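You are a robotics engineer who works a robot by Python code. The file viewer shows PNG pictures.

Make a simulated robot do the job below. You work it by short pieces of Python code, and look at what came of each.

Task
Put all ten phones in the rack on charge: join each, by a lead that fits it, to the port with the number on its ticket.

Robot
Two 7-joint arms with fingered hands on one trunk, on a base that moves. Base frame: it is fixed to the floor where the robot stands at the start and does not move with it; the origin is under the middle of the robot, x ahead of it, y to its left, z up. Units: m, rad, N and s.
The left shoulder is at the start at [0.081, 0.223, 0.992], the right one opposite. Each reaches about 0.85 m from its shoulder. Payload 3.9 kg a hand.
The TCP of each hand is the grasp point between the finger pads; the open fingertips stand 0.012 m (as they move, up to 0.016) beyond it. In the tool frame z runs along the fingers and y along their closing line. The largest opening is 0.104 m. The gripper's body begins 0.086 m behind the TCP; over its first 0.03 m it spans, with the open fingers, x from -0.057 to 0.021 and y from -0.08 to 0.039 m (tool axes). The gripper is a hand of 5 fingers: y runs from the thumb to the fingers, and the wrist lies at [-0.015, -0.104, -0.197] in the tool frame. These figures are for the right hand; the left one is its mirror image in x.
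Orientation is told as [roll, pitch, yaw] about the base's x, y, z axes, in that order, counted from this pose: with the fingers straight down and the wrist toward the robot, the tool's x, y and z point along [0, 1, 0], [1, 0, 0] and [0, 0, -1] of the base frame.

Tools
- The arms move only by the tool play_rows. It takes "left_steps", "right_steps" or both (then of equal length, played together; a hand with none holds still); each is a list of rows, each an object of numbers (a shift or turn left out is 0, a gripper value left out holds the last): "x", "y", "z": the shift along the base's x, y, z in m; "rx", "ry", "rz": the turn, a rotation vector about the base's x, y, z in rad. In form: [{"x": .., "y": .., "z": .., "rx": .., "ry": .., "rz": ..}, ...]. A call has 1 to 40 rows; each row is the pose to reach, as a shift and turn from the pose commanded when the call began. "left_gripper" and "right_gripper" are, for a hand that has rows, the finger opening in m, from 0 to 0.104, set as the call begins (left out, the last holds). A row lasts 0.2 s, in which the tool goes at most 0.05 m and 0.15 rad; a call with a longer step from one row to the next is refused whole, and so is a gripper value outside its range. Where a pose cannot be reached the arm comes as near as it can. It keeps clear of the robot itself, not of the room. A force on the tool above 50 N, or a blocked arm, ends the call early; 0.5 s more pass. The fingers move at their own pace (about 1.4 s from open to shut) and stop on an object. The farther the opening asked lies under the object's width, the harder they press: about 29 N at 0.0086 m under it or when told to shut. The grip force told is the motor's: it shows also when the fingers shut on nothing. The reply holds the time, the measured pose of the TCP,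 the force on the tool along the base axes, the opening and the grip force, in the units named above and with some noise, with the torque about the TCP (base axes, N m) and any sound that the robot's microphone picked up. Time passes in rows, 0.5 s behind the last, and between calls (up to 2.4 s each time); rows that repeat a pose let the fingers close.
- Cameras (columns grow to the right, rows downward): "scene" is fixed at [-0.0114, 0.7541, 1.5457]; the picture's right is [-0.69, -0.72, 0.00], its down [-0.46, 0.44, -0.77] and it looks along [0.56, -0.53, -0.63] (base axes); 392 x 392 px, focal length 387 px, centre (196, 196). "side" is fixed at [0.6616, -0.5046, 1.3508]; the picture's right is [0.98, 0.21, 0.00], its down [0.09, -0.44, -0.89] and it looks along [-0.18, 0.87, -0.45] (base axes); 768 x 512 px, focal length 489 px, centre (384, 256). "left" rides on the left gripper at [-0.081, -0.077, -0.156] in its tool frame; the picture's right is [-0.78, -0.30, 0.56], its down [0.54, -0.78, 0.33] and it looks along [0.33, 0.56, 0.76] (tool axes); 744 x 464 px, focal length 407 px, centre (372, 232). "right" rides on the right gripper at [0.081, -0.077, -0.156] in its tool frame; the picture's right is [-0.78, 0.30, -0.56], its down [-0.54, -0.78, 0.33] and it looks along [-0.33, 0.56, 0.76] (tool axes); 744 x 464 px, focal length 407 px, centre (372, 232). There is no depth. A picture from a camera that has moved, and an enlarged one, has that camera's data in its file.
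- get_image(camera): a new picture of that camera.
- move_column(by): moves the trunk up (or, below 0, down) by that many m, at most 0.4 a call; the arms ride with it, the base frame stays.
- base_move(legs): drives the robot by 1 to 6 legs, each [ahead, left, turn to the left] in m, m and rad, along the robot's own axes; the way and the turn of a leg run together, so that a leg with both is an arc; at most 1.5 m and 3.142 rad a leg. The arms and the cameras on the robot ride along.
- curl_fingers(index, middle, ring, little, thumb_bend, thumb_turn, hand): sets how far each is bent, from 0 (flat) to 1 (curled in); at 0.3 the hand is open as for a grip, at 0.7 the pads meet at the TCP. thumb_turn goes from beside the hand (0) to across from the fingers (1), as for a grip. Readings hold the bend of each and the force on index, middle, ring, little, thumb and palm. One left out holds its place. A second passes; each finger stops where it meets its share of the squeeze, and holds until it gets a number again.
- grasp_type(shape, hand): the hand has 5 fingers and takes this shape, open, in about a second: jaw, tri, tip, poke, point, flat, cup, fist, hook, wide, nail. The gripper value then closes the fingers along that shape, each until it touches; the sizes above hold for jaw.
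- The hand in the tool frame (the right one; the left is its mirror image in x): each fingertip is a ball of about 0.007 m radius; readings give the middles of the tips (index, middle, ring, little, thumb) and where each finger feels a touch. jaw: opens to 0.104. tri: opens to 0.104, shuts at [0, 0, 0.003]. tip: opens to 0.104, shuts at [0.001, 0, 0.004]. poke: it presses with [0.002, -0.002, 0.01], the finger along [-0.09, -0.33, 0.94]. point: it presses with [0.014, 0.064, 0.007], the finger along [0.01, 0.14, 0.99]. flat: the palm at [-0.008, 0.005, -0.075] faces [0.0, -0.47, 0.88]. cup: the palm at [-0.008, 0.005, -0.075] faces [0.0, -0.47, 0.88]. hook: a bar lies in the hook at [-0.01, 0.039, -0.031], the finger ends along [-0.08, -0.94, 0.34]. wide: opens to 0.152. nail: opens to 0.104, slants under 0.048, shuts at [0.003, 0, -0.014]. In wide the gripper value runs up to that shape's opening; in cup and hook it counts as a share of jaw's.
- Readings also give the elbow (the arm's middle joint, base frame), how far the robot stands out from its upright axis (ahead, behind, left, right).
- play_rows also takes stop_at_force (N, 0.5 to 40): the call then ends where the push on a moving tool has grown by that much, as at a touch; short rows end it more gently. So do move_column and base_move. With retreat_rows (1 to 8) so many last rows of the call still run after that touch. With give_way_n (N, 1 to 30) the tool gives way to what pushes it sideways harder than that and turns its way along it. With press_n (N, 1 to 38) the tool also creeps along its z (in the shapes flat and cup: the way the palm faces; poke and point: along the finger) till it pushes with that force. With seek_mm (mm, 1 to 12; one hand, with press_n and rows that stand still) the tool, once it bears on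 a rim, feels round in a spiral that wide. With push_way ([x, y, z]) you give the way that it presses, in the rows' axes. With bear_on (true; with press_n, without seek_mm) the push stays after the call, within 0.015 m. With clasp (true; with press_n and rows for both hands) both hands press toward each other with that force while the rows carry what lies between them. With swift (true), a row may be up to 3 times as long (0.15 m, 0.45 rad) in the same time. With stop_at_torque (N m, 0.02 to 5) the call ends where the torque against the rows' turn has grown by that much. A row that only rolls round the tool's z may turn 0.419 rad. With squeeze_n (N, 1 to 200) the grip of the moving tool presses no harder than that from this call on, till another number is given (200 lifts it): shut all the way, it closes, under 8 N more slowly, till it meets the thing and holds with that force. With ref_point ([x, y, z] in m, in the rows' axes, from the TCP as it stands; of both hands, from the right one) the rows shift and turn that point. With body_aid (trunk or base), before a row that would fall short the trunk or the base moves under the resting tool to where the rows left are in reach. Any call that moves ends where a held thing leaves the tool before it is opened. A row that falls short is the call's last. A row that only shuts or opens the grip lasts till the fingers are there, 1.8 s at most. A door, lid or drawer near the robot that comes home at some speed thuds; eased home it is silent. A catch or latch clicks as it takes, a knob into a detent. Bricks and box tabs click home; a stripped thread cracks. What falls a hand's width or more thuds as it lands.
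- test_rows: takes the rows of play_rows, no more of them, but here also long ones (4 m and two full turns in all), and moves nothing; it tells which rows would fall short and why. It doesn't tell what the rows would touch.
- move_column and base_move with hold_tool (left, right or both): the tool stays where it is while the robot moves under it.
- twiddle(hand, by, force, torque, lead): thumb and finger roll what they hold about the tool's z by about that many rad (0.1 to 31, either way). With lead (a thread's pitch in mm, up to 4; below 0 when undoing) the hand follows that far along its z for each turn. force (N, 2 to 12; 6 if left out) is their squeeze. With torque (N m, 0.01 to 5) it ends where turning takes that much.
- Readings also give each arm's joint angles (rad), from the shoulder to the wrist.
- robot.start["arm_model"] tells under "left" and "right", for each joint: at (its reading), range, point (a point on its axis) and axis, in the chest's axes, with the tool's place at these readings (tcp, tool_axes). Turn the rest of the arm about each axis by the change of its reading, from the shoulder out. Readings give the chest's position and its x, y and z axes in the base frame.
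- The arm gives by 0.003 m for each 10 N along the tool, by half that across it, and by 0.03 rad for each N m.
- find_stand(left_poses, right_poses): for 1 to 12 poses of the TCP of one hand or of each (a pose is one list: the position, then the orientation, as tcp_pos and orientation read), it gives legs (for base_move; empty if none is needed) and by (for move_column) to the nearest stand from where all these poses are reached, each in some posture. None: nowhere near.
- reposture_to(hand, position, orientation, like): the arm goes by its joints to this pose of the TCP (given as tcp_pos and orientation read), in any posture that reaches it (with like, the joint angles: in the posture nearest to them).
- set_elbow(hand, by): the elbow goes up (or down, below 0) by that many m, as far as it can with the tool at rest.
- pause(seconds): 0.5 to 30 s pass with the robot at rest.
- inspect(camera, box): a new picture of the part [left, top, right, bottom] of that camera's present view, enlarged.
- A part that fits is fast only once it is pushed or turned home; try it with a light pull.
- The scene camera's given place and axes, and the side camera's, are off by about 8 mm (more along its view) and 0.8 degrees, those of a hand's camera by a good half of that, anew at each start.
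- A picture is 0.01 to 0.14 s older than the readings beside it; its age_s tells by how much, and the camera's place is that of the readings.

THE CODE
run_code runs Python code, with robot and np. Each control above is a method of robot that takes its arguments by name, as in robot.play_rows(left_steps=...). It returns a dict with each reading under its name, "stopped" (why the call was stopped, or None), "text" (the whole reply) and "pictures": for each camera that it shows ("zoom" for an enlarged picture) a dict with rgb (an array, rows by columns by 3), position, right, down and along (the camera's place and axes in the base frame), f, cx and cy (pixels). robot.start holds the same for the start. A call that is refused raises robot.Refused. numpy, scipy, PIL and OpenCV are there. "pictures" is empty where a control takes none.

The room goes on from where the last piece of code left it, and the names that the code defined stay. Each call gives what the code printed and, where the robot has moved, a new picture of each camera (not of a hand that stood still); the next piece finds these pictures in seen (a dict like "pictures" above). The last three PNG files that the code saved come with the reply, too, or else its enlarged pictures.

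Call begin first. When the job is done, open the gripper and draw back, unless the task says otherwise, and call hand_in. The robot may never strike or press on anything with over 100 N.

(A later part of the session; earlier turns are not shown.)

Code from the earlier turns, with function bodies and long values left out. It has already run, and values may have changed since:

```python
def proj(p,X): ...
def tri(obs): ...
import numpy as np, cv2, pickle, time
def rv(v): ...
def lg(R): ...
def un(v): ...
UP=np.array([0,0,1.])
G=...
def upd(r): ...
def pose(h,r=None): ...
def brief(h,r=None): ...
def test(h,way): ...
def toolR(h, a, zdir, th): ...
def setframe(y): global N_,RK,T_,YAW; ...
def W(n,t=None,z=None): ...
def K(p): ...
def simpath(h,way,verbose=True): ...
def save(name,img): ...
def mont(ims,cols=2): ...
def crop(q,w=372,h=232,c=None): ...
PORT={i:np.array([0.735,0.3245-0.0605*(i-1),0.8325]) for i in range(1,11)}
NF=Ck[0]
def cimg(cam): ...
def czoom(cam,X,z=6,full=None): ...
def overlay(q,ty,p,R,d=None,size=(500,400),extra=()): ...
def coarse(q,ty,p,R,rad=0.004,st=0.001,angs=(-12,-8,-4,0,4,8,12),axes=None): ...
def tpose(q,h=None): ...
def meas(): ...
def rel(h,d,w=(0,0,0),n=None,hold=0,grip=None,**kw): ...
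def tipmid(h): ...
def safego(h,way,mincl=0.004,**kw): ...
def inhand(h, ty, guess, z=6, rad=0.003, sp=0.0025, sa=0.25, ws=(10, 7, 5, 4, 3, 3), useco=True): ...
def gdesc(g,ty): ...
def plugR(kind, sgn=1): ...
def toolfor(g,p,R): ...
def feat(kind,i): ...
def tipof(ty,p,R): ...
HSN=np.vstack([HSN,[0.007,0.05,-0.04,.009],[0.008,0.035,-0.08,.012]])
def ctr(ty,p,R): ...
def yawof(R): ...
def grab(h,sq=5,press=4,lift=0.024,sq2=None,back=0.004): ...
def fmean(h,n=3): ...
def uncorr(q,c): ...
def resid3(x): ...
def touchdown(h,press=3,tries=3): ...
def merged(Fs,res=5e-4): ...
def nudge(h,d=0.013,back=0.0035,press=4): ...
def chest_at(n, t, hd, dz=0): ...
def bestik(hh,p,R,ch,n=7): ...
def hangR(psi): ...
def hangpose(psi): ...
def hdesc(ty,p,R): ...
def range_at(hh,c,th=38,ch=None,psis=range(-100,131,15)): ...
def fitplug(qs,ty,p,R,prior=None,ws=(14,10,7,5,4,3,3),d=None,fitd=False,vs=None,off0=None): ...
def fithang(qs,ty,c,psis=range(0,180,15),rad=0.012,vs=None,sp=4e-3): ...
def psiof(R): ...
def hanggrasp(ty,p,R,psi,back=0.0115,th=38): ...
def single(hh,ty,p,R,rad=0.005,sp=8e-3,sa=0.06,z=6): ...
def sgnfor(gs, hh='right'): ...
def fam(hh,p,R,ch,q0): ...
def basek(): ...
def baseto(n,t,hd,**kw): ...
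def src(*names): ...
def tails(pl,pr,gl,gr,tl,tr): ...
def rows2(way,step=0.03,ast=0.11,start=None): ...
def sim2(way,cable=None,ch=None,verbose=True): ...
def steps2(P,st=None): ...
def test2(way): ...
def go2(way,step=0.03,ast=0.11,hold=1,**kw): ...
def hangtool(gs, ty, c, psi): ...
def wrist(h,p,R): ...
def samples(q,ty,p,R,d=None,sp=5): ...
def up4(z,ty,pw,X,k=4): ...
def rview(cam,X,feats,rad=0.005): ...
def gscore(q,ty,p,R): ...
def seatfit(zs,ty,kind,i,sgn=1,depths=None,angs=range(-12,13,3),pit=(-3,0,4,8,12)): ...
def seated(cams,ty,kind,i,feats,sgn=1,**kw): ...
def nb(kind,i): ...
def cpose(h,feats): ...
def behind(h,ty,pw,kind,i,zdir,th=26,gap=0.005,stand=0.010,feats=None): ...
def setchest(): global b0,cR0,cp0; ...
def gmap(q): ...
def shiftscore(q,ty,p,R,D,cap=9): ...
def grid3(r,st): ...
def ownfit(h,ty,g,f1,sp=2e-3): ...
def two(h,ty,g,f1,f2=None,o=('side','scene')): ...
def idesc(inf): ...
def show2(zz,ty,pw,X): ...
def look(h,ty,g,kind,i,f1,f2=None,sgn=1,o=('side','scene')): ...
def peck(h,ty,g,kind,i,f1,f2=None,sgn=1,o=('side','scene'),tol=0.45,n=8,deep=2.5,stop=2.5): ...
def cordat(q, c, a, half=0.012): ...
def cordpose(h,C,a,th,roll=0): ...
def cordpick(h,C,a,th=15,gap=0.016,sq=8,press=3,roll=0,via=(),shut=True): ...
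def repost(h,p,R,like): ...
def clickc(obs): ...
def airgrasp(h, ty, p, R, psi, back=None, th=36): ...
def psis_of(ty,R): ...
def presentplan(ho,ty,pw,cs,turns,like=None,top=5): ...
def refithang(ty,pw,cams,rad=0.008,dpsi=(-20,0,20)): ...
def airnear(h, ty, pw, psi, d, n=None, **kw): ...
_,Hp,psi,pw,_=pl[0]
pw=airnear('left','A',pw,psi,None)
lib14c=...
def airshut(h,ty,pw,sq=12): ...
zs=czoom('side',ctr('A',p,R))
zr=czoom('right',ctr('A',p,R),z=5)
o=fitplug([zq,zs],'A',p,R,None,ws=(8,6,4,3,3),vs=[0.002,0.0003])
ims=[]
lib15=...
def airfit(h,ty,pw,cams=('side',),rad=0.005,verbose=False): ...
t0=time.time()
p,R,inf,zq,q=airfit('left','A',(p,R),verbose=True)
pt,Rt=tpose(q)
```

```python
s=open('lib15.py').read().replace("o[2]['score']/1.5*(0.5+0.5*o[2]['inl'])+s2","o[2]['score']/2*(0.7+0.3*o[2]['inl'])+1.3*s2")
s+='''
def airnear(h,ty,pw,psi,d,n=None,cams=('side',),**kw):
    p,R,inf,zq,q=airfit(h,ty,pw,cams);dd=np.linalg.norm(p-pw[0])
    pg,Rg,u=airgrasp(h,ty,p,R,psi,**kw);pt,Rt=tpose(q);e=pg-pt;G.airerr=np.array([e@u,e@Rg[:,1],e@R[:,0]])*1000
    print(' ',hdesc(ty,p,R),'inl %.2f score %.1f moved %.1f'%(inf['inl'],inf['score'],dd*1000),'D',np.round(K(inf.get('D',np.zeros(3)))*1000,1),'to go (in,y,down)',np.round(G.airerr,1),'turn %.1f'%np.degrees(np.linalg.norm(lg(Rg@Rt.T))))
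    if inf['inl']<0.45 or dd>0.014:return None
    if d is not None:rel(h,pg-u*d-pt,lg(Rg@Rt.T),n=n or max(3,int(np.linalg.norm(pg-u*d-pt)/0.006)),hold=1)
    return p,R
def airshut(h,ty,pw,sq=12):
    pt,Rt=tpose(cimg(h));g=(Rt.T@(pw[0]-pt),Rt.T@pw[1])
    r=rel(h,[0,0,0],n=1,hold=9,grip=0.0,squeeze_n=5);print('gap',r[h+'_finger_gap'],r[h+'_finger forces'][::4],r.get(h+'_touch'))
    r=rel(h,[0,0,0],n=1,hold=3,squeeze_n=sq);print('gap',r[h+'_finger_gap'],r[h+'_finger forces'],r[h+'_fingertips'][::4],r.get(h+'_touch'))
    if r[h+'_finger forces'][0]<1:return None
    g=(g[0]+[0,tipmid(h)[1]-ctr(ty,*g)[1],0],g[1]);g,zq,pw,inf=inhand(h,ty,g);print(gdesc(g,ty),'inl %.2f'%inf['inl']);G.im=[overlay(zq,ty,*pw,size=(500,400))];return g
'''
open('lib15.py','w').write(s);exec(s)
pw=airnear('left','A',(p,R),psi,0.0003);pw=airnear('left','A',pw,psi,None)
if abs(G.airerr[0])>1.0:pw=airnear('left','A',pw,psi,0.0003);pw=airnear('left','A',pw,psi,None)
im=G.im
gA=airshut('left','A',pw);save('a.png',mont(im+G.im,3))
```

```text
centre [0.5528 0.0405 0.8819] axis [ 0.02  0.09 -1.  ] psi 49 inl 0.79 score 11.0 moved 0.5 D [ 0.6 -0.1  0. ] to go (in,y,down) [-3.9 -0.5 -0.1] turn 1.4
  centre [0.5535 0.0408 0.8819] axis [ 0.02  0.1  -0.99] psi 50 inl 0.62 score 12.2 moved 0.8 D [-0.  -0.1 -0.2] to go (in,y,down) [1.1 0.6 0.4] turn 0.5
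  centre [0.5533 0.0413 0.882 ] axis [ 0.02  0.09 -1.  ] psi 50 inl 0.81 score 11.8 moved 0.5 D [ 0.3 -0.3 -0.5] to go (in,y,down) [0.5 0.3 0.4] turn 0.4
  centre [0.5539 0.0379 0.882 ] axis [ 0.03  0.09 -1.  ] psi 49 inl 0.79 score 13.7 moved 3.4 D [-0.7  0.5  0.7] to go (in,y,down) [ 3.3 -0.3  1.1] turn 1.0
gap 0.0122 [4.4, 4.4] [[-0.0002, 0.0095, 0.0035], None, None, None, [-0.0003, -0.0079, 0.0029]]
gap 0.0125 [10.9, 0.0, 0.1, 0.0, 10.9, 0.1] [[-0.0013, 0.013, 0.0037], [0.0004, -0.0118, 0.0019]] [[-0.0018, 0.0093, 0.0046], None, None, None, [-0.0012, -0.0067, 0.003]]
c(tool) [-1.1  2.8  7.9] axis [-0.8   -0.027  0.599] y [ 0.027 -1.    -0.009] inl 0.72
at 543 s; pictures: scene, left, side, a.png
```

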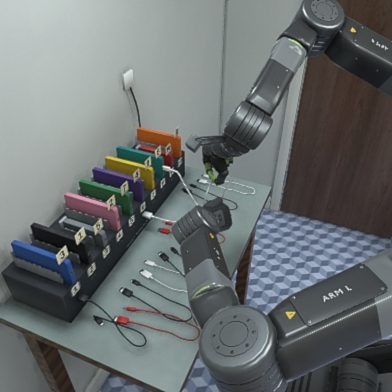

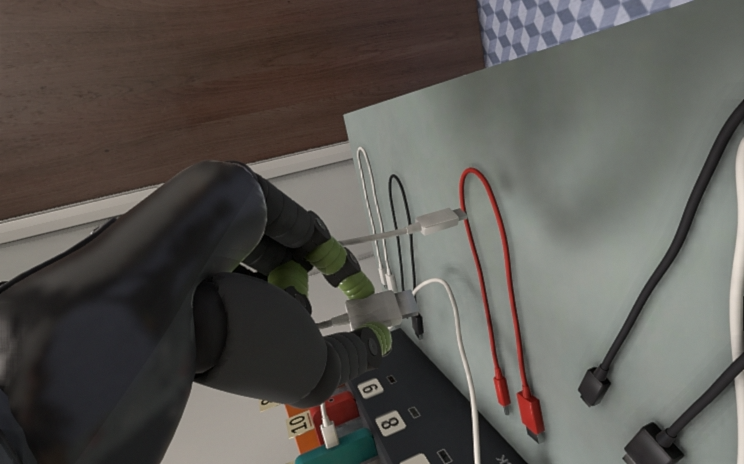

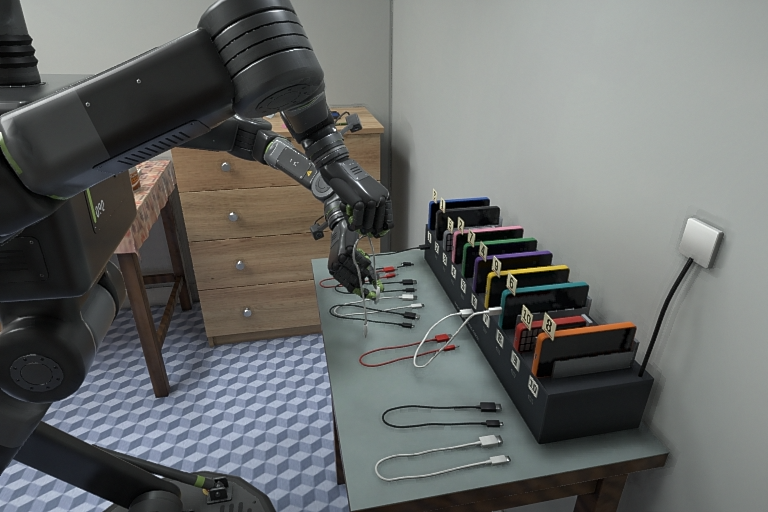

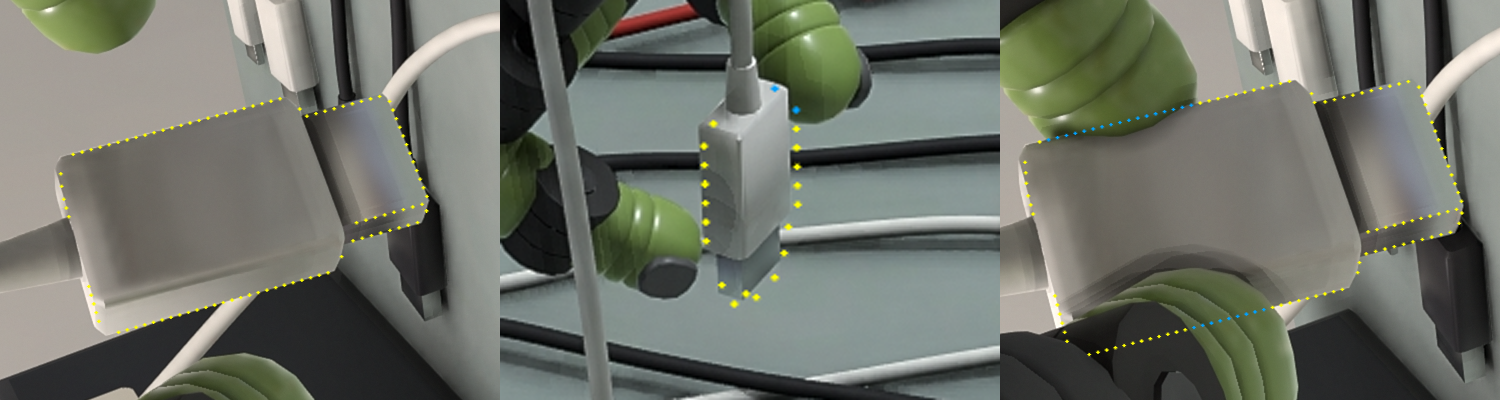

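```python
gA=(gA[0]-np.array([0.413,0.393,0.821])*0.0035,gA[1])
p,R=pose('right');uu=hangR(-100)
r=safego('right',[(p+uu*0.06-UP*0.05,R)],step=0.012,hold=1)
r=rel('right',[0,0,0],n=1,hold=5,grip=0.03)
r=safego('right',[(p+uu*0.08+UP*0.01,R),(W(0.47,-0.22,1.02),R)],hold=1);print(brief('right'))
sA=1 if toolfor(gA,np.zeros(3),plugR('P',1))[1][2,2]<0 else -1;print('sA',sA)
def liftpose(g,sgn,tcp,yaw=-20,pitch=20):
    Rp=rv(UP*np.radians(yaw))@rv(-T_*np.radians(pitch))@plugR('P',sgn);return tcp,Rp@g[1].T
Lh=liftpose(gA,sA,W(0.58,-0.02,1.21));p,R=pose('left')
way=[(p+UP*0.12,R),(W(0.57,0.02,1.15),rv(lg(Lh[1]@R.T)*0.5)@R),Lh];simpath('left',way);print(test('left',way)[:200])
```

```text
right p=[ 0.5171 -0.0181  1.022 ] o=[ 0.006 -0.002 -0.379] F=[-0.3, 0.2, -0.4] gap=0.0298 grip=0.2 ff=[0.0, 0.0, 0.0, 0.0, 0.0, 0.0] q=[2.199, 0.813, -2.117, 2.293, -1.866, 1.611, -0.946] stop=None
sA -1
sim maxerr 0.000 minmarg 0.35 clear 0.145 other 0.023 [ 2.34  0.02 -1.91  1.75 -1.88  1.65  0.09]
every row is in reach
left fingertips at the last pose, as now bent (base frame): [[0.543, 0.226, 1.207], [0.486, 0.207, 1.234], [0.472, 0.203, 1.223], [0.462, 0.201, 1.217], [0.544, 0.201, 1.208]]
at 550 s; pictures: scene, right, side
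```

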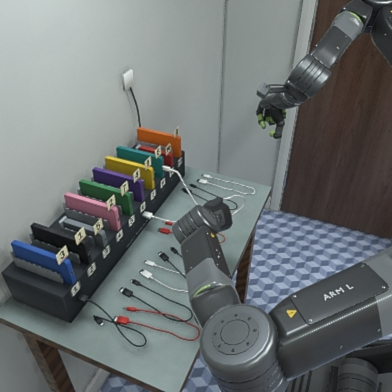

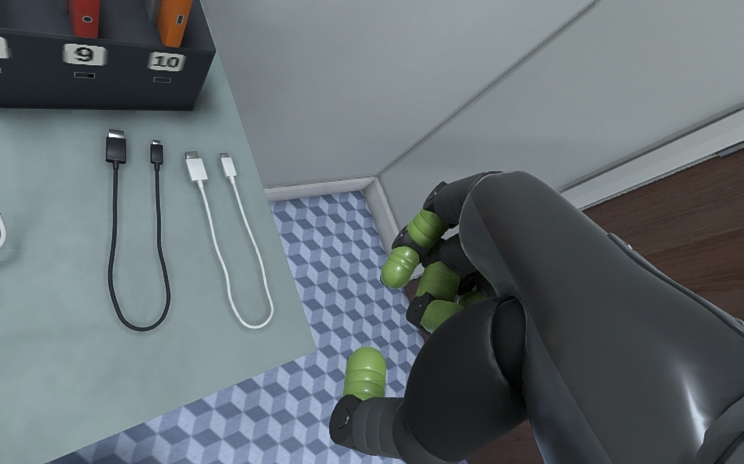

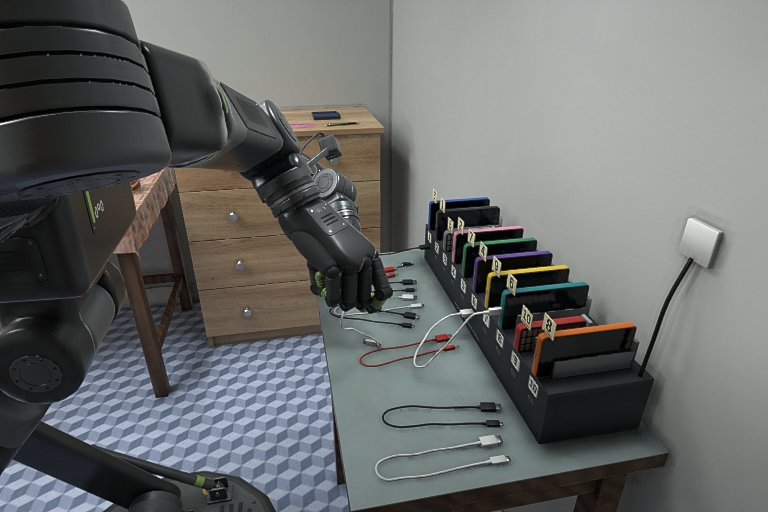

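```python
Rsb=(W(0.49,-0.25,0.95),toolR('right',-UP,hangR(55),36))
simpath('right',[Rsb]);r=safego('right',[Rsb],hold=1);upd(robot.grasp_type(shape='tip',hand='right'));rel('right',[0,0,0],n=1,hold=5,grip=0.03);print(brief('right'))
simpath('left',way);r=safego('left',way,step=0.02,ast=0.08,hold=2);print(brief('left'));upd(robot.pause(seconds=2))
gA,zq,pw,inf=inhand('left','A',gA);print(gdesc(gA,'A'),inf['inl'])
c=pose('left')[0]+W(-0.04,0,-0.32);qs=[czoom('side',c,z=4),czoom('scene',c,z=4)];save('a.png',mont([overlay(zq,'A',*pw,size=(500,400))]+[crop(q,500,392) if q['cam']=='side' else q for q in qs],3))
```

```text
sim maxerr 0.000 minmarg 0.19 clear 0.169 other 0.224 [ 1.06  1.24 -1.21  1.6  -0.64  1.33  0.37]
right p=[ 0.5499 -0.0363  0.9473] o=[-0.938  0.005  2.936] F=[-0.09, -0.05, 0.05] gap=0.0321 grip=0.1 ff=[0.1, 0.0, 0.1, 0.1, 0.0, 0.0] q=[1.681, 1.227, -2.03, 1.588, -0.387, 1.213, 0.157] stop=None
sim maxerr 0.000 minmarg 0.36 clear 0.135 other 0.251 [ 2.33  0.01 -1.91  1.75 -1.88  1.65  0.1 ]
left p=[0.5392 0.2139 1.2098] o=[-0.989  0.015  1.645] F=[0.47, -0.26, 0.43] gap=0.0115 grip=11.7 ff=[10.7, 0.0, 0.0, 0.1, 10.7, 0.0] q=[2.314, 0.03, -1.897, 1.765, -1.904, 1.672, 0.091] stop=None
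c(tool) [-2.5  1.5  5.2] axis [-0.825 -0.004  0.566] y [ 0.004 -1.    -0.002] 0.7295081967213115
at 573 s; pictures: scene, right, left, side, a.png
```

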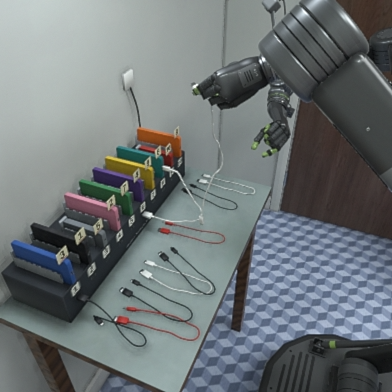

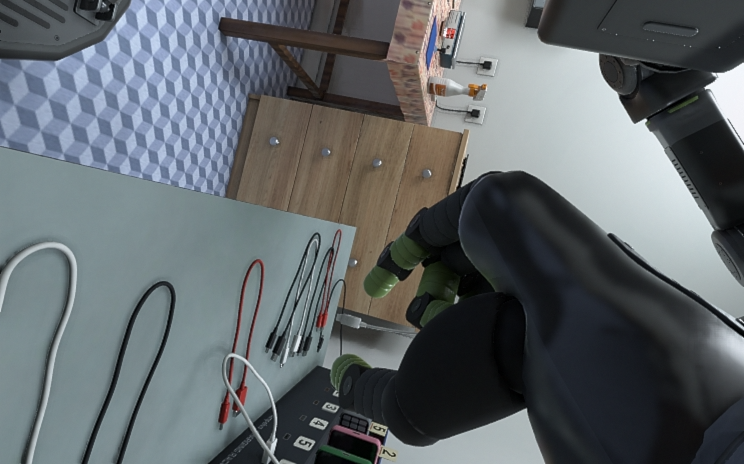

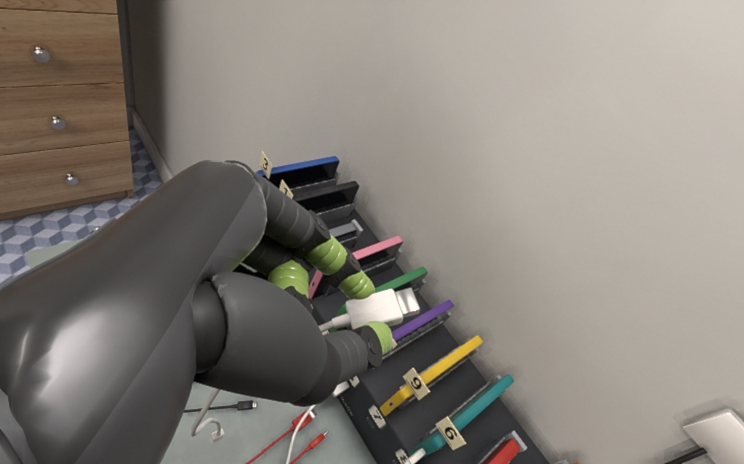

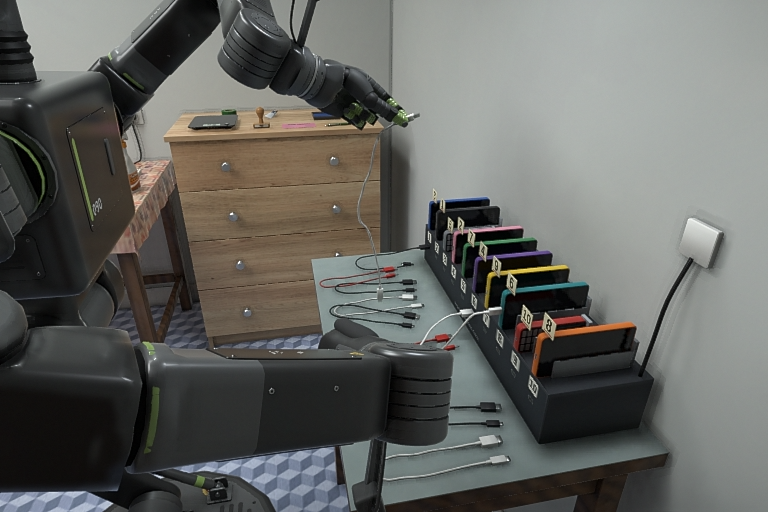

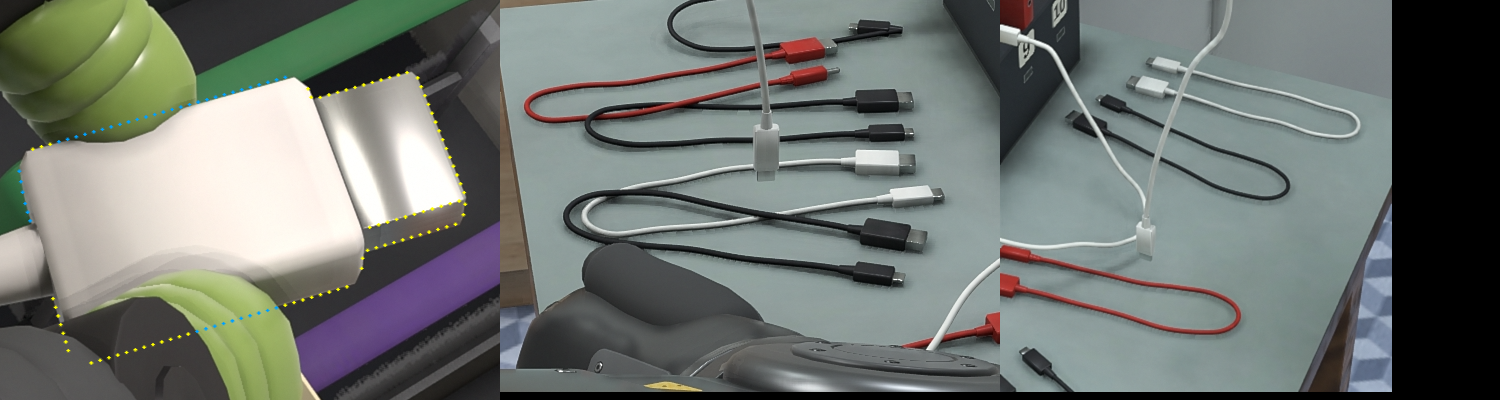

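```python
c0=tri([(qs[0],400,210),(qs[1],146,238)])[0];print(K(c0),K(c0-pose('left')[0]))
qs=[czoom('side',c0),czoom('scene',c0),czoom('right',c0)]
ps,Rs_,inf=fithang(qs,'C',c0,rad=0.005);print(hdesc('C',ps,Rs_),inf['inl'],inf['off'].round(1).tolist());pw=(ps,Rs_)
show2(inf['qs'],'C',pw,ps)
pl=presentplan('left','C',pw,[ctr('C',*pw),W(0.53,-0.06,0.90)],(-25,0,20),top=8)
```

```text
[0.5564 0.0279 0.8852] [-0.0233  0.0442 -0.3246]
centre [0.5565 0.0288 0.8856] axis [-0.01 -0.   -1.  ] psi 177 0.9865771812080537 [[-0.4, -0.4], [0.1, 0.0], [-8.1, 5.6]]
c [0.56 0.03 0.89] turn -25 psi -28 marg 0.47 0.60 0.41 pair 0.163 clear 0.108
c [0.56 0.03 0.89] turn 0 psi -3 marg 0.35 0.54 0.29 pair 0.163 clear 0.108
c [ 0.53 -0.06  0.9 ] turn -25 psi -28 marg 0.44 0.33 0.21 pair 0.163 clear 0.122
c [0.56 0.03 0.89] turn 20 psi 17 marg 0.19 0.62 0.31 pair 0.163 clear 0.108
c [ 0.53 -0.06  0.9 ] turn 0 psi -3 marg 0.18 0.33 0.07 pair 0.163 clear 0.122
at 573 s; pictures: a.png
```

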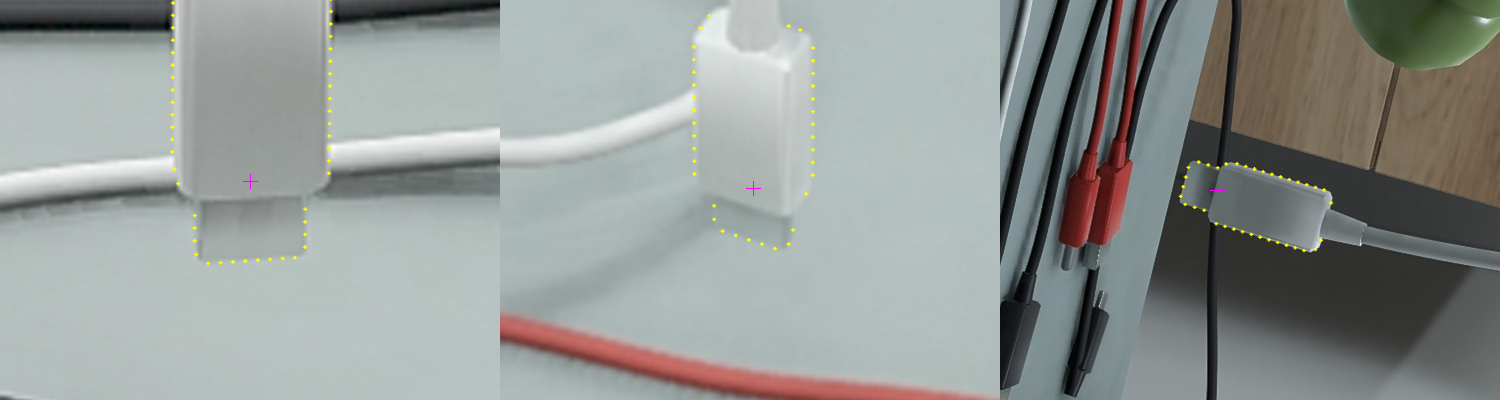

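```python
lib16='''
def airpick(h,ty,pw,psi,cams=('side',),gap=None,via=(),sq=12,tol=None,**kw):
    gap=gap or (0.034 if ty=='A' else 0.028);tol=tol or (1.0 if ty=='A' else 1.3)
    pg,Rg,u=airgrasp(h,ty,*pw,psi,**kw)
    r=safego(h,list(via)+[(pg-u*0.10+UP*0.01,Rg),(pg-u*0.04,Rg)],hold=1,grip=gap)
    if r is None or r['stopped']:return None
    for d in (0.010,0.0):
        pw=airnear(h,ty,pw,psi,d,cams=cams,**kw)
        if pw is None:save('a.png',mont(G.im,3));return None
    for k in range(3):
        pw=airnear(h,ty,pw,psi,None,cams=cams,**kw)
        if pw is None:save('a.png',mont(G.im,3));return None
        if abs(G.airerr[0])<tol and abs(G.airerr[2])<1.8 and abs(G.airerr[1])<2.5:break
        pg,Rg,u=airgrasp(h,ty,*pw,psi,**kw);rel(h,(pg-tpose(cimg(h))[0])*0.8,n=3,hold=1)
    G.airpw=pw;im=G.im;G.im=[];g=airshut(h,ty,pw,sq);save('a.png',mont(im+G.im,3));return g
'''
open('lib16.py','w').write(lib16);exec(lib16)
gs=airpick('right','C',pw,-3,cams=('side','scene'),th=38);print(brief('right'))
```

```text
centre [0.5597 0.0305 0.8877] axis [ 0.01  0.   -1.  ] psi 179 inl 0.92 score 11.6 moved 4.4 D [-0.9  0.6 -1.1] to go (in,y,down) [44.1  1.6 -0.6] turn 1.8
  centre [0.5588 0.0305 0.8859] axis [-0.01 -0.   -1.  ] psi 180 inl 0.86 score 13.5 moved 2.2 D [ 0.1 -0.3  0.5] to go (in,y,down) [ 7.1 -0.1  0.3] turn 2.0
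  centre [0.5597 0.0305 0.8856] axis [-0.01 -0.   -1.  ] psi 179 inl 0.94 score 13.9 moved 1.0 D [-0.6 -0.2  0. ] to go (in,y,down) [ 1.8  0.8 -0.2] turn 0.9
  centre [0.5599 0.031  0.8856] axis [-0.01 -0.   -1.  ] psi 179 inl 0.95 score 13.9 moved 0.5 D [-0.6 -0.7  0.5] to go (in,y,down) [ 1.9 -0.5 -0.4] turn 1.0
  centre [0.5594 0.0294 0.8865] axis [-0.01 -0.   -1.  ] psi 179 inl 0.96 score 13.8 moved 1.9 D [-0.1  0.2 -0.3] to go (in,y,down) [-0.7 -0.1  0.4] turn 0.9
gap 0.0002 [5.3, 5.4] [[0.0014, 0.0032, 0.0036], None, None, None, [0.0009, -0.0048, 0.0031]]
gap 0.0014 [8.5, 0.0, 0.0, 0.0, 8.7, 0.0] [[0.0086, 0.0026, 0.0031], [-0.0058, -0.0061, 0.0014]] [[0.0053, 0.0004, 0.0029], None, None, None, [-0.0003, -0.004, 0.0012]]
c(tool) [-0.7 -2.4  2.8] axis [0.831 0.011 0.557] y [-0.557 -0.     0.831] inl 0.62
right p=[0.4995 0.2489 0.8887] o=[-0.897  0.003  1.976] F=[-0.06, -0.02, 0.19] gap=0.0014 grip=12.6 ff=[8.5, 0.0, 0.0, 0.0, 8.7, 0.0] q=[1.578, 0.464, -2.093, 1.965, 0.014, -0.702, 0.586] stop=None
at 585 s; pictures: scene, right, side, a.png
```

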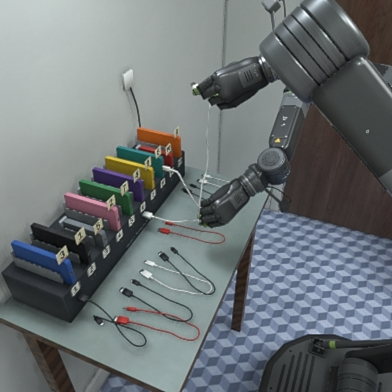

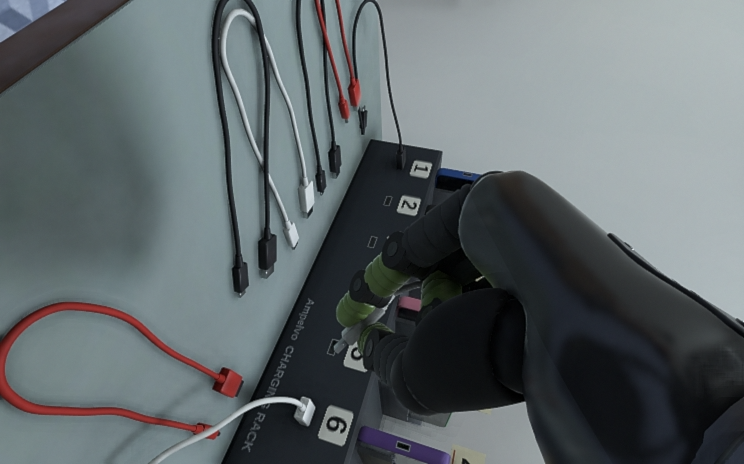

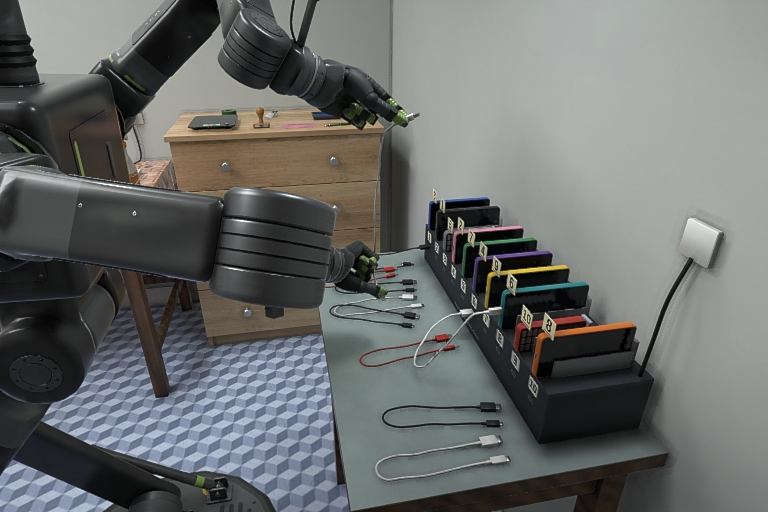

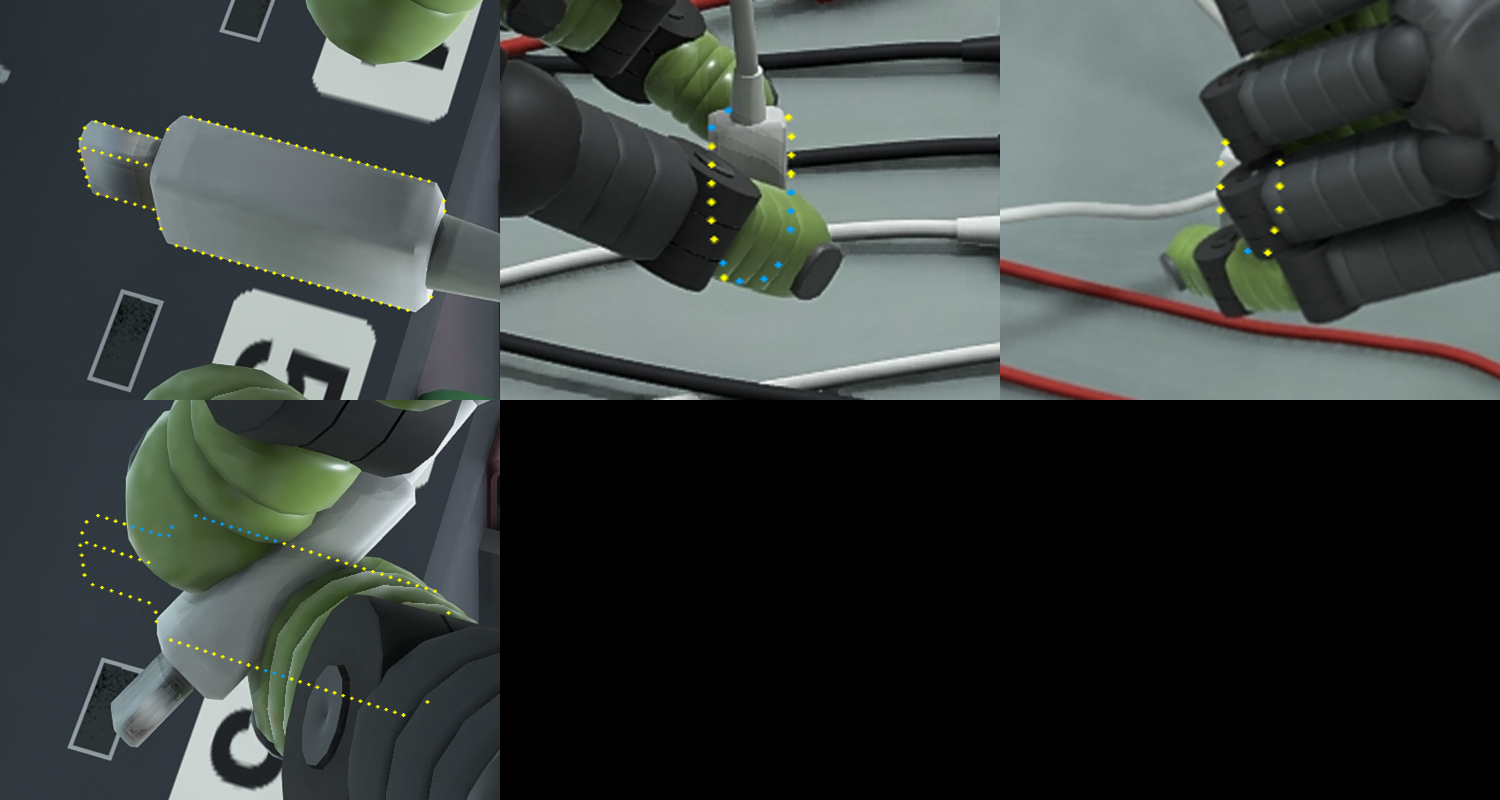

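```python
r=rel('right',[0,0,0],n=1,hold=8,grip=0.028);upd(robot.pause(seconds=2));print(G.r['right_fingertips'][::4],G.r['left_finger forces'][::4])
pw=G.airpw;c0=ctr('C',*pw)
qs=[czoom('side',c0),czoom('right',c0)]
ps,Rs_,inf=fithang(qs,'C',c0,rad=0.006);print(hdesc('C',ps,Rs_),inf['inl'],inf['off'].round(1).tolist());pw=(ps,Rs_)
show2(inf['qs'],'C',pw,ps)
```

```text
[[0.0006, 0.0211, 0.0039], [0.0009, -0.0239, 0.0025]] [11.1, 11.0]
centre [0.5618 0.0254 0.8832] axis [ 0.06 -0.03 -1.  ] psi 28 0.7956204379562044 [[0.1, 0.2], [7.2, -3.0]]
at 590 s; pictures: scene, right, side, a.png
```

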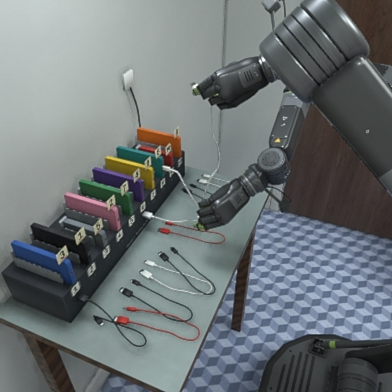

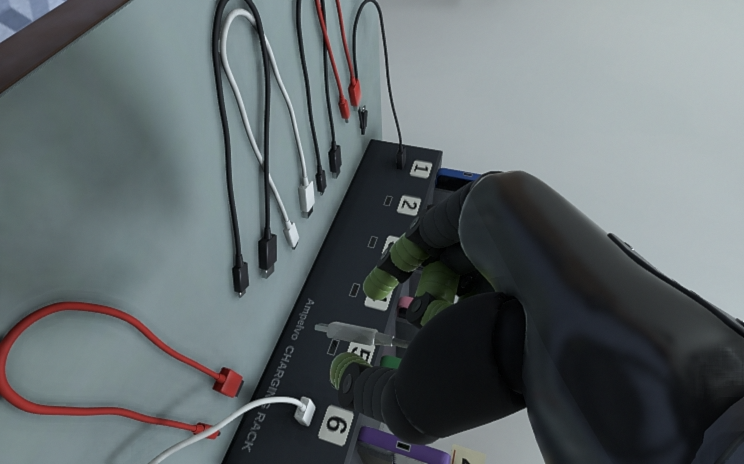

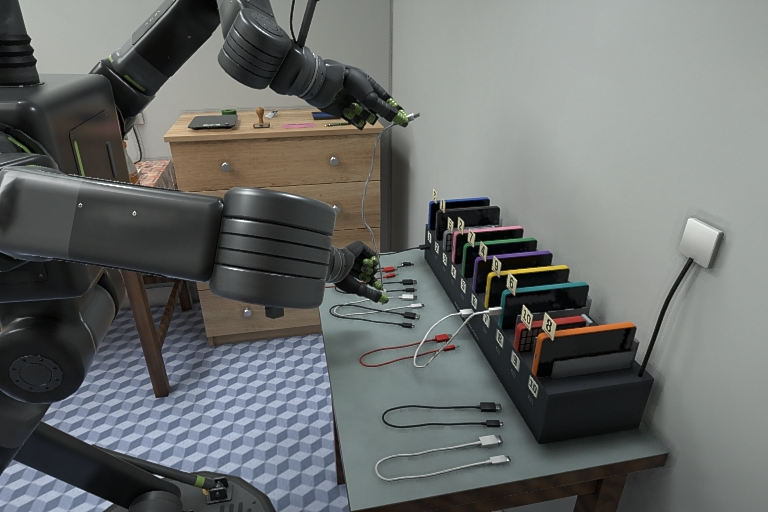

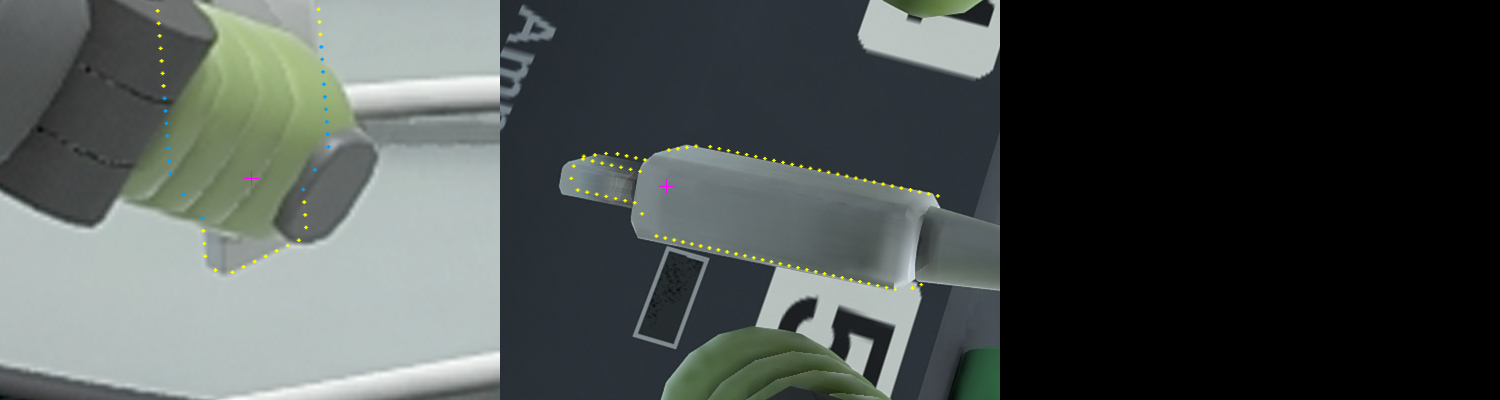

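```python
rel('right',-N_*0.06,n=5,hold=1);upd(robot.pause(seconds=1.0))
pw,inf=refithang('C',pw,['side','scene','right'],dpsi=(-15,0,15));psi=psis_of('C',pw[1])[0];print(psi)
gs=airpick('right','C',pw,psi,cams=('side',),th=38,sq=8.5);print(brief('right'))
```

```text
centre [0.5587 0.0282 0.8823] axis [ 0.03 -0.   -1.  ] psi 28 inl 0.81 score 8.3 [[-0.3, 0.2], [-0.2, 0.1], [4.5, 7.2]]
27.724796712678355
  centre [0.5585 0.0268 0.8821] axis [ 0.07 -0.01 -1.  ] psi 29 inl 0.87 score 12.5 moved 1.4 D [-0.3  0.4  0.7] to go (in,y,down) [40.5  0.3  0.9] turn 2.9
  centre [0.5585 0.0275 0.8815] axis [ 0.04 -0.04 -1.  ] psi 32 inl 0.90 score 13.8 moved 0.7 D [-0.2 -0.  -0.2] to go (in,y,down) [10.  -1.6  3.4] turn 3.8
  centre [0.5587 0.0263 0.884 ] axis [ 0.03 -0.05 -1.  ] psi 33 inl 0.87 score 12.8 moved 2.8 D [-0.6 -0.1 -0.4] to go (in,y,down) [-0.3 -1.  -1.1] turn 1.5
gap 0.0 [4.7, 4.8] [[0.001, 0.003, 0.004], None, None, None, [-0.0007, -0.0036, 0.0024]]
gap 0.0 [8.6, 0.0, 0.0, 0.1, 8.5, 0.0] [[0.0013, 0.0041, 0.0031], [0.0002, -0.0079, 0.0036]] [[0.0011, 0.002, 0.0036], None, None, None, [0.0002, -0.0038, 0.0034]]
c(tool) [ 1.9 -0.4  2.7] axis [ 0.799 -0.15   0.583] y [-0.588  0.013  0.809] inl 0.93
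right p=[0.4997 0.2436 0.8843] o=[-0.929  0.054  2.541] F=[-0.29, 0.16, 0.07] gap=0.0 grip=8.7 ff=[8.6, 0.0, 0.0, 0.1, 8.5, 0.0] q=[1.609, 0.581, -2.115, 1.78, -0.257, 0.058, 0.482] stop=None
at 601 s; pictures: scene, right, side, a.png
```

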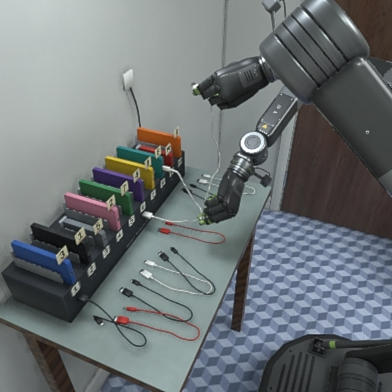

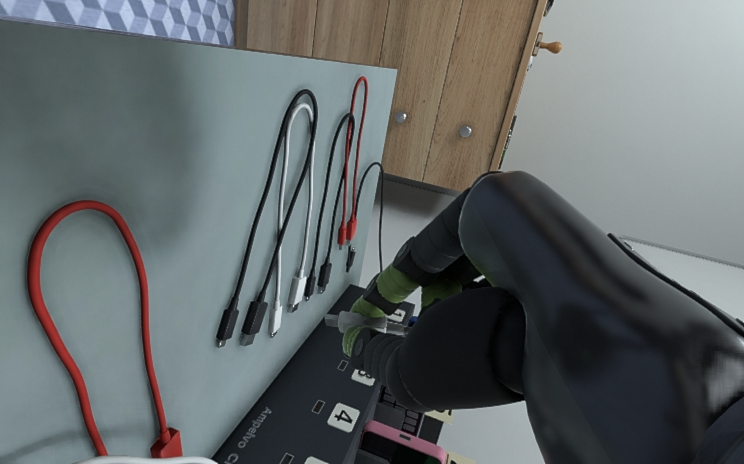

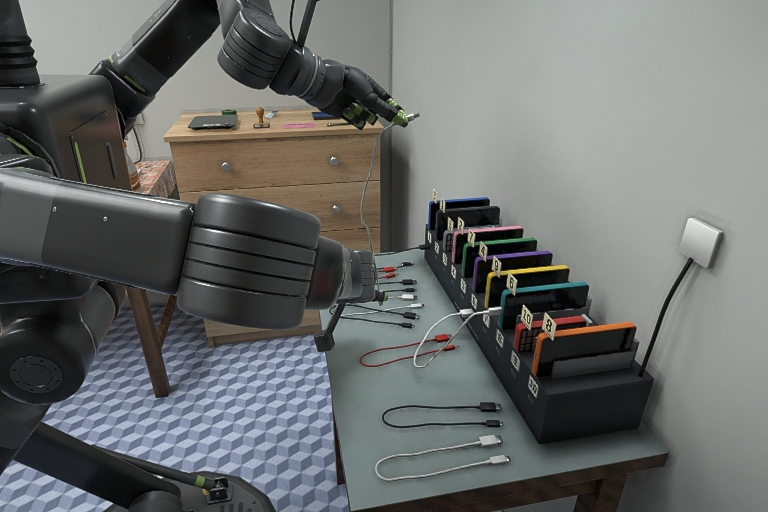

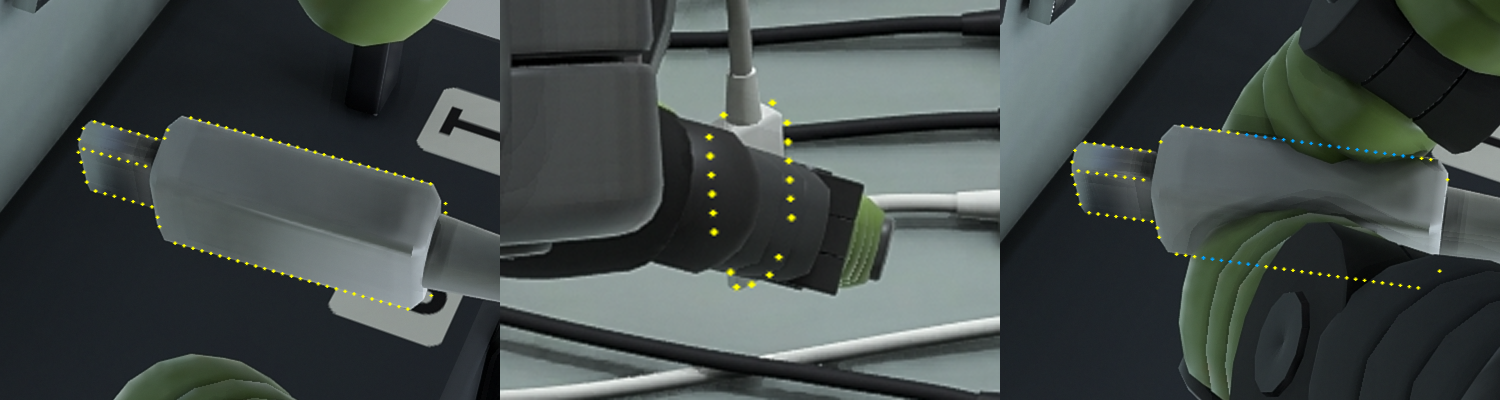

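```python
lib17='''
def portway(i,ty,dt=-0.17,nw=0.53,psi=50,zw=0.875,gapn=0.035):
    t=PORT[i][1];Lp=toolfor(gA,feat('P',i)-N_*(0.009+gapn),plugR('P',sA));Lin=toolfor(gA,feat('P',i),plugR('P',sA))
    pl,Rl=pose('left');pr,Rr=pose('right');Rw=hangtool(gs,ty,W(nw,t+dt,zw),psi)
    Lm=(Lp[0]+W(-0.06,0,0.17),rv(lg(Lp[1]@Rl.T)*0.8)@Rl);Rm=(Rw[0]+W(-0.01,0.03,0.035),rv(lg(Rw[1]@Rr.T)*0.8)@Rr)
    L0=(pl+(Lm[0]-pl)*0.3,rv(lg(Lp[1]@Rl.T)*0.15)@Rl)
    return [(L0,None),(Lm,Rm),(Lp,Rw)],Lin
'''
open('lib17.py','w').write(lib17);exec(lib17)
gA,zq,pw,inf=inhand('left','A',gA);print(gdesc(gA,'A'),inf['inl'])
way,Lin=portway(4,'C');o=sim2(way+[(Lin,None)],(gA,gs,'A','C'));print(test2(way+[(Lin,None)])[:200]);print(np.round(o['res'][:,7],3))
```

```text
c(tool) [-2.7  1.7  5. ] axis [-0.818 -0.002  0.575] y [ 0.    -1.    -0.003] 0.7950819672131147
{'eL': 0.0, 'mL': 0.352, 'cL': 0.015, 'eR': 0.0, 'mR': 0.456, 'cR': 0.097, 'pair': 0.024, 'cab': 0.273, 'cab_end': 0.251, 'pair_end': 0.052} [ 1.45  0.03 -2.05  0.94 -2.24  1.44 -0.18] [ 0.92  0.77 -1.16  1.65 -1.07  0.89  0.76]
every row is in reach
left fingertips at the last pose, as now bent (base frame): [[0.606, 0.418, 0.83], [0.571, 0.387, 0.876], [0.556, 0.378, 0.871], [0.546, 0.371, 0.869], [0.615, 0.395, 0.831]]
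rig
[0.273 0.242 0.212 0.188 0.173 0.169 0.176 0.177 0.183 0.193 0.206 0.223 0.236 0.251]
at 601 s; pictures: scene, side, 1576_zoom.png
```

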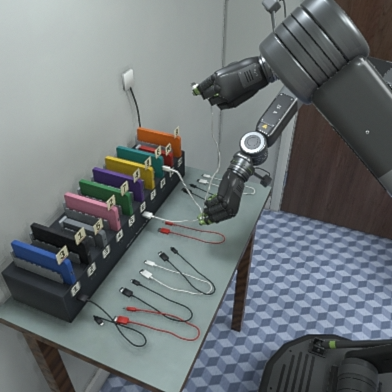

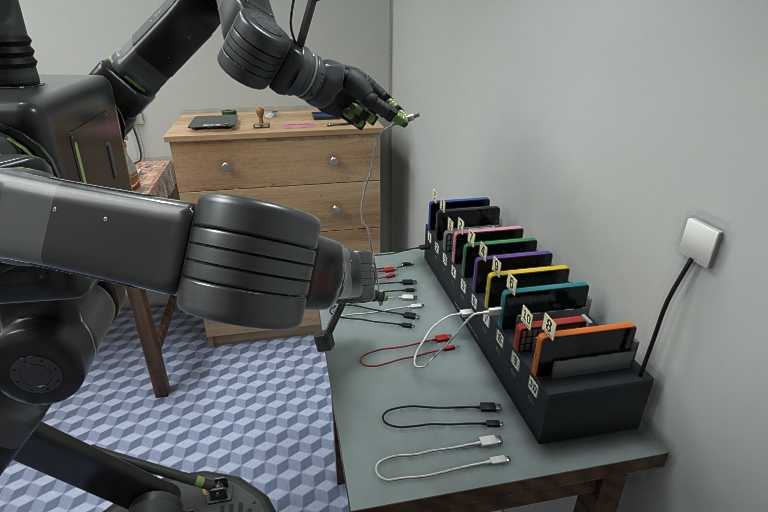

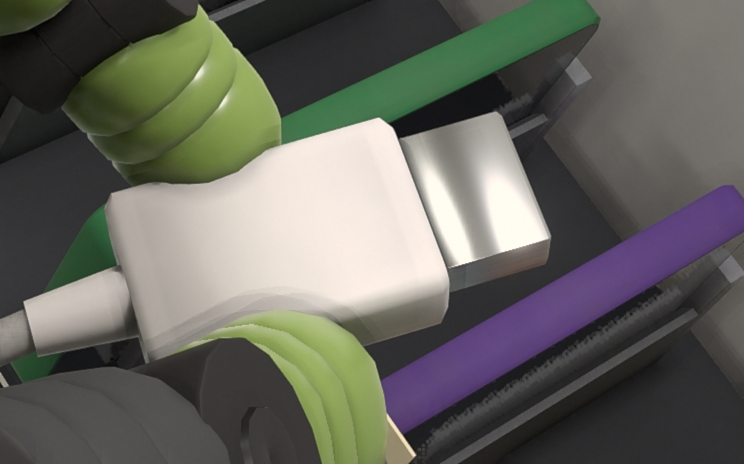

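```python
lib17='''
HST=HSN.copy();HST[0]=[0.0,0.012,0.003,.0085];HST[1]=[0.0,-0.012,0.003,.0085];HST[5]=[0.003,0.026,-0.014,.009];HST[6]=[0.0,-0.022,-0.018,.011]
HST=np.vstack([HST,[0.0,-0.032,-0.042,.014]])
def hspheres(h,p,R):
    s=(HSN if G.shape[h]=='nail' else HST).copy()
    if h=='left':s[:,0]*=-1
    return np.c_[s[:,:3]@R.T+p,s[:,3]]
def shape(h,s,gap=None):
    if G.shape[h]!=s:upd(robot.grasp_type(shape=s,hand=h));G.shape[h]=s
    if gap is not None:rel(h,[0,0,0],n=1,hold=6,grip=gap)
def portway(i,ty,dt=-0.17,nw=0.53,psi=50,zw=0.875,gapn=0.035):
    t=PORT[i][1];Lp=toolfor(gA,feat('P',i)-N_*(0.009+gapn),plugR('P',sA));Lin=toolfor(gA,feat('P',i),plugR('P',sA))
    pl,Rl=pose('left');pr,Rr=pose('right');Rw=hangtool(gs,ty,W(nw,t+dt,zw),psi)
    Lm=(Lp[0]+W(-0.04,0.01,0.17),rv(lg(Lp[1]@Rl.T)*0.85)@Rl);Rm=(Rw[0]+W(-0.015,-0.01,0.02),Rw[1])
    L0=(pl+(Lm[0]-pl)*0.4,rv(lg(Lp[1]@Rl.T)*0.3)@Rl);R0_=(pr+(Rm[0]-pr)*0.6,rv(lg(Rw[1]@Rr.T)*0.5)@Rr)
    return [(L0,R0_),(Lm,Rm),(Lp,Rw)],Lin
'''
open('lib17.py','w').write(lib17);exec(lib17);G.shape={'left':'tip','right':'tip'}
way,Lin=portway(4,'C');o=sim2(way+[(Lin,None)],(gA,gs,'A','C'));t_=test2(way+[(Lin,None)]);print(t_[:22]);print(np.round(o['res'][:,7],3))
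if 'every row' in t_ and o['pair']>0.025 and o['cab']<0.285:
    r=go2(way,step=0.025,ast=0.09);print(brief('left'));print(brief('right'))
    G.clip=NF;G.c1=np.zeros(3+3);G.only=0.0015
    f1=[('P',4),('P',3),('P',5),('S',4),('S',5),('S',3)]
    pw,gA=look('left','A',gA,'P',4,f1,sgn=sA)
```

```text
{'eL': 0.0, 'mL': 0.349, 'cL': 0.007, 'eR': 0.0, 'mR': 0.498, 'cR': 0.089, 'pair': 0.024, 'cab': 0.274, 'cab_end': 0.251, 'pair_end': 0.052} [ 1.45  0.03 -2.05  0.94 -2.24  1.44 -0.18] [ 0.91  0.76 -1.16  1.65 -1.07  0.89  0.76]
every row is in reach

[0.274 0.248 0.23  0.217 0.213 0.219 0.234 0.223 0.217 0.214 0.216 0.223 0.236 0.251]
at 601 s; pictures: scene, side
```

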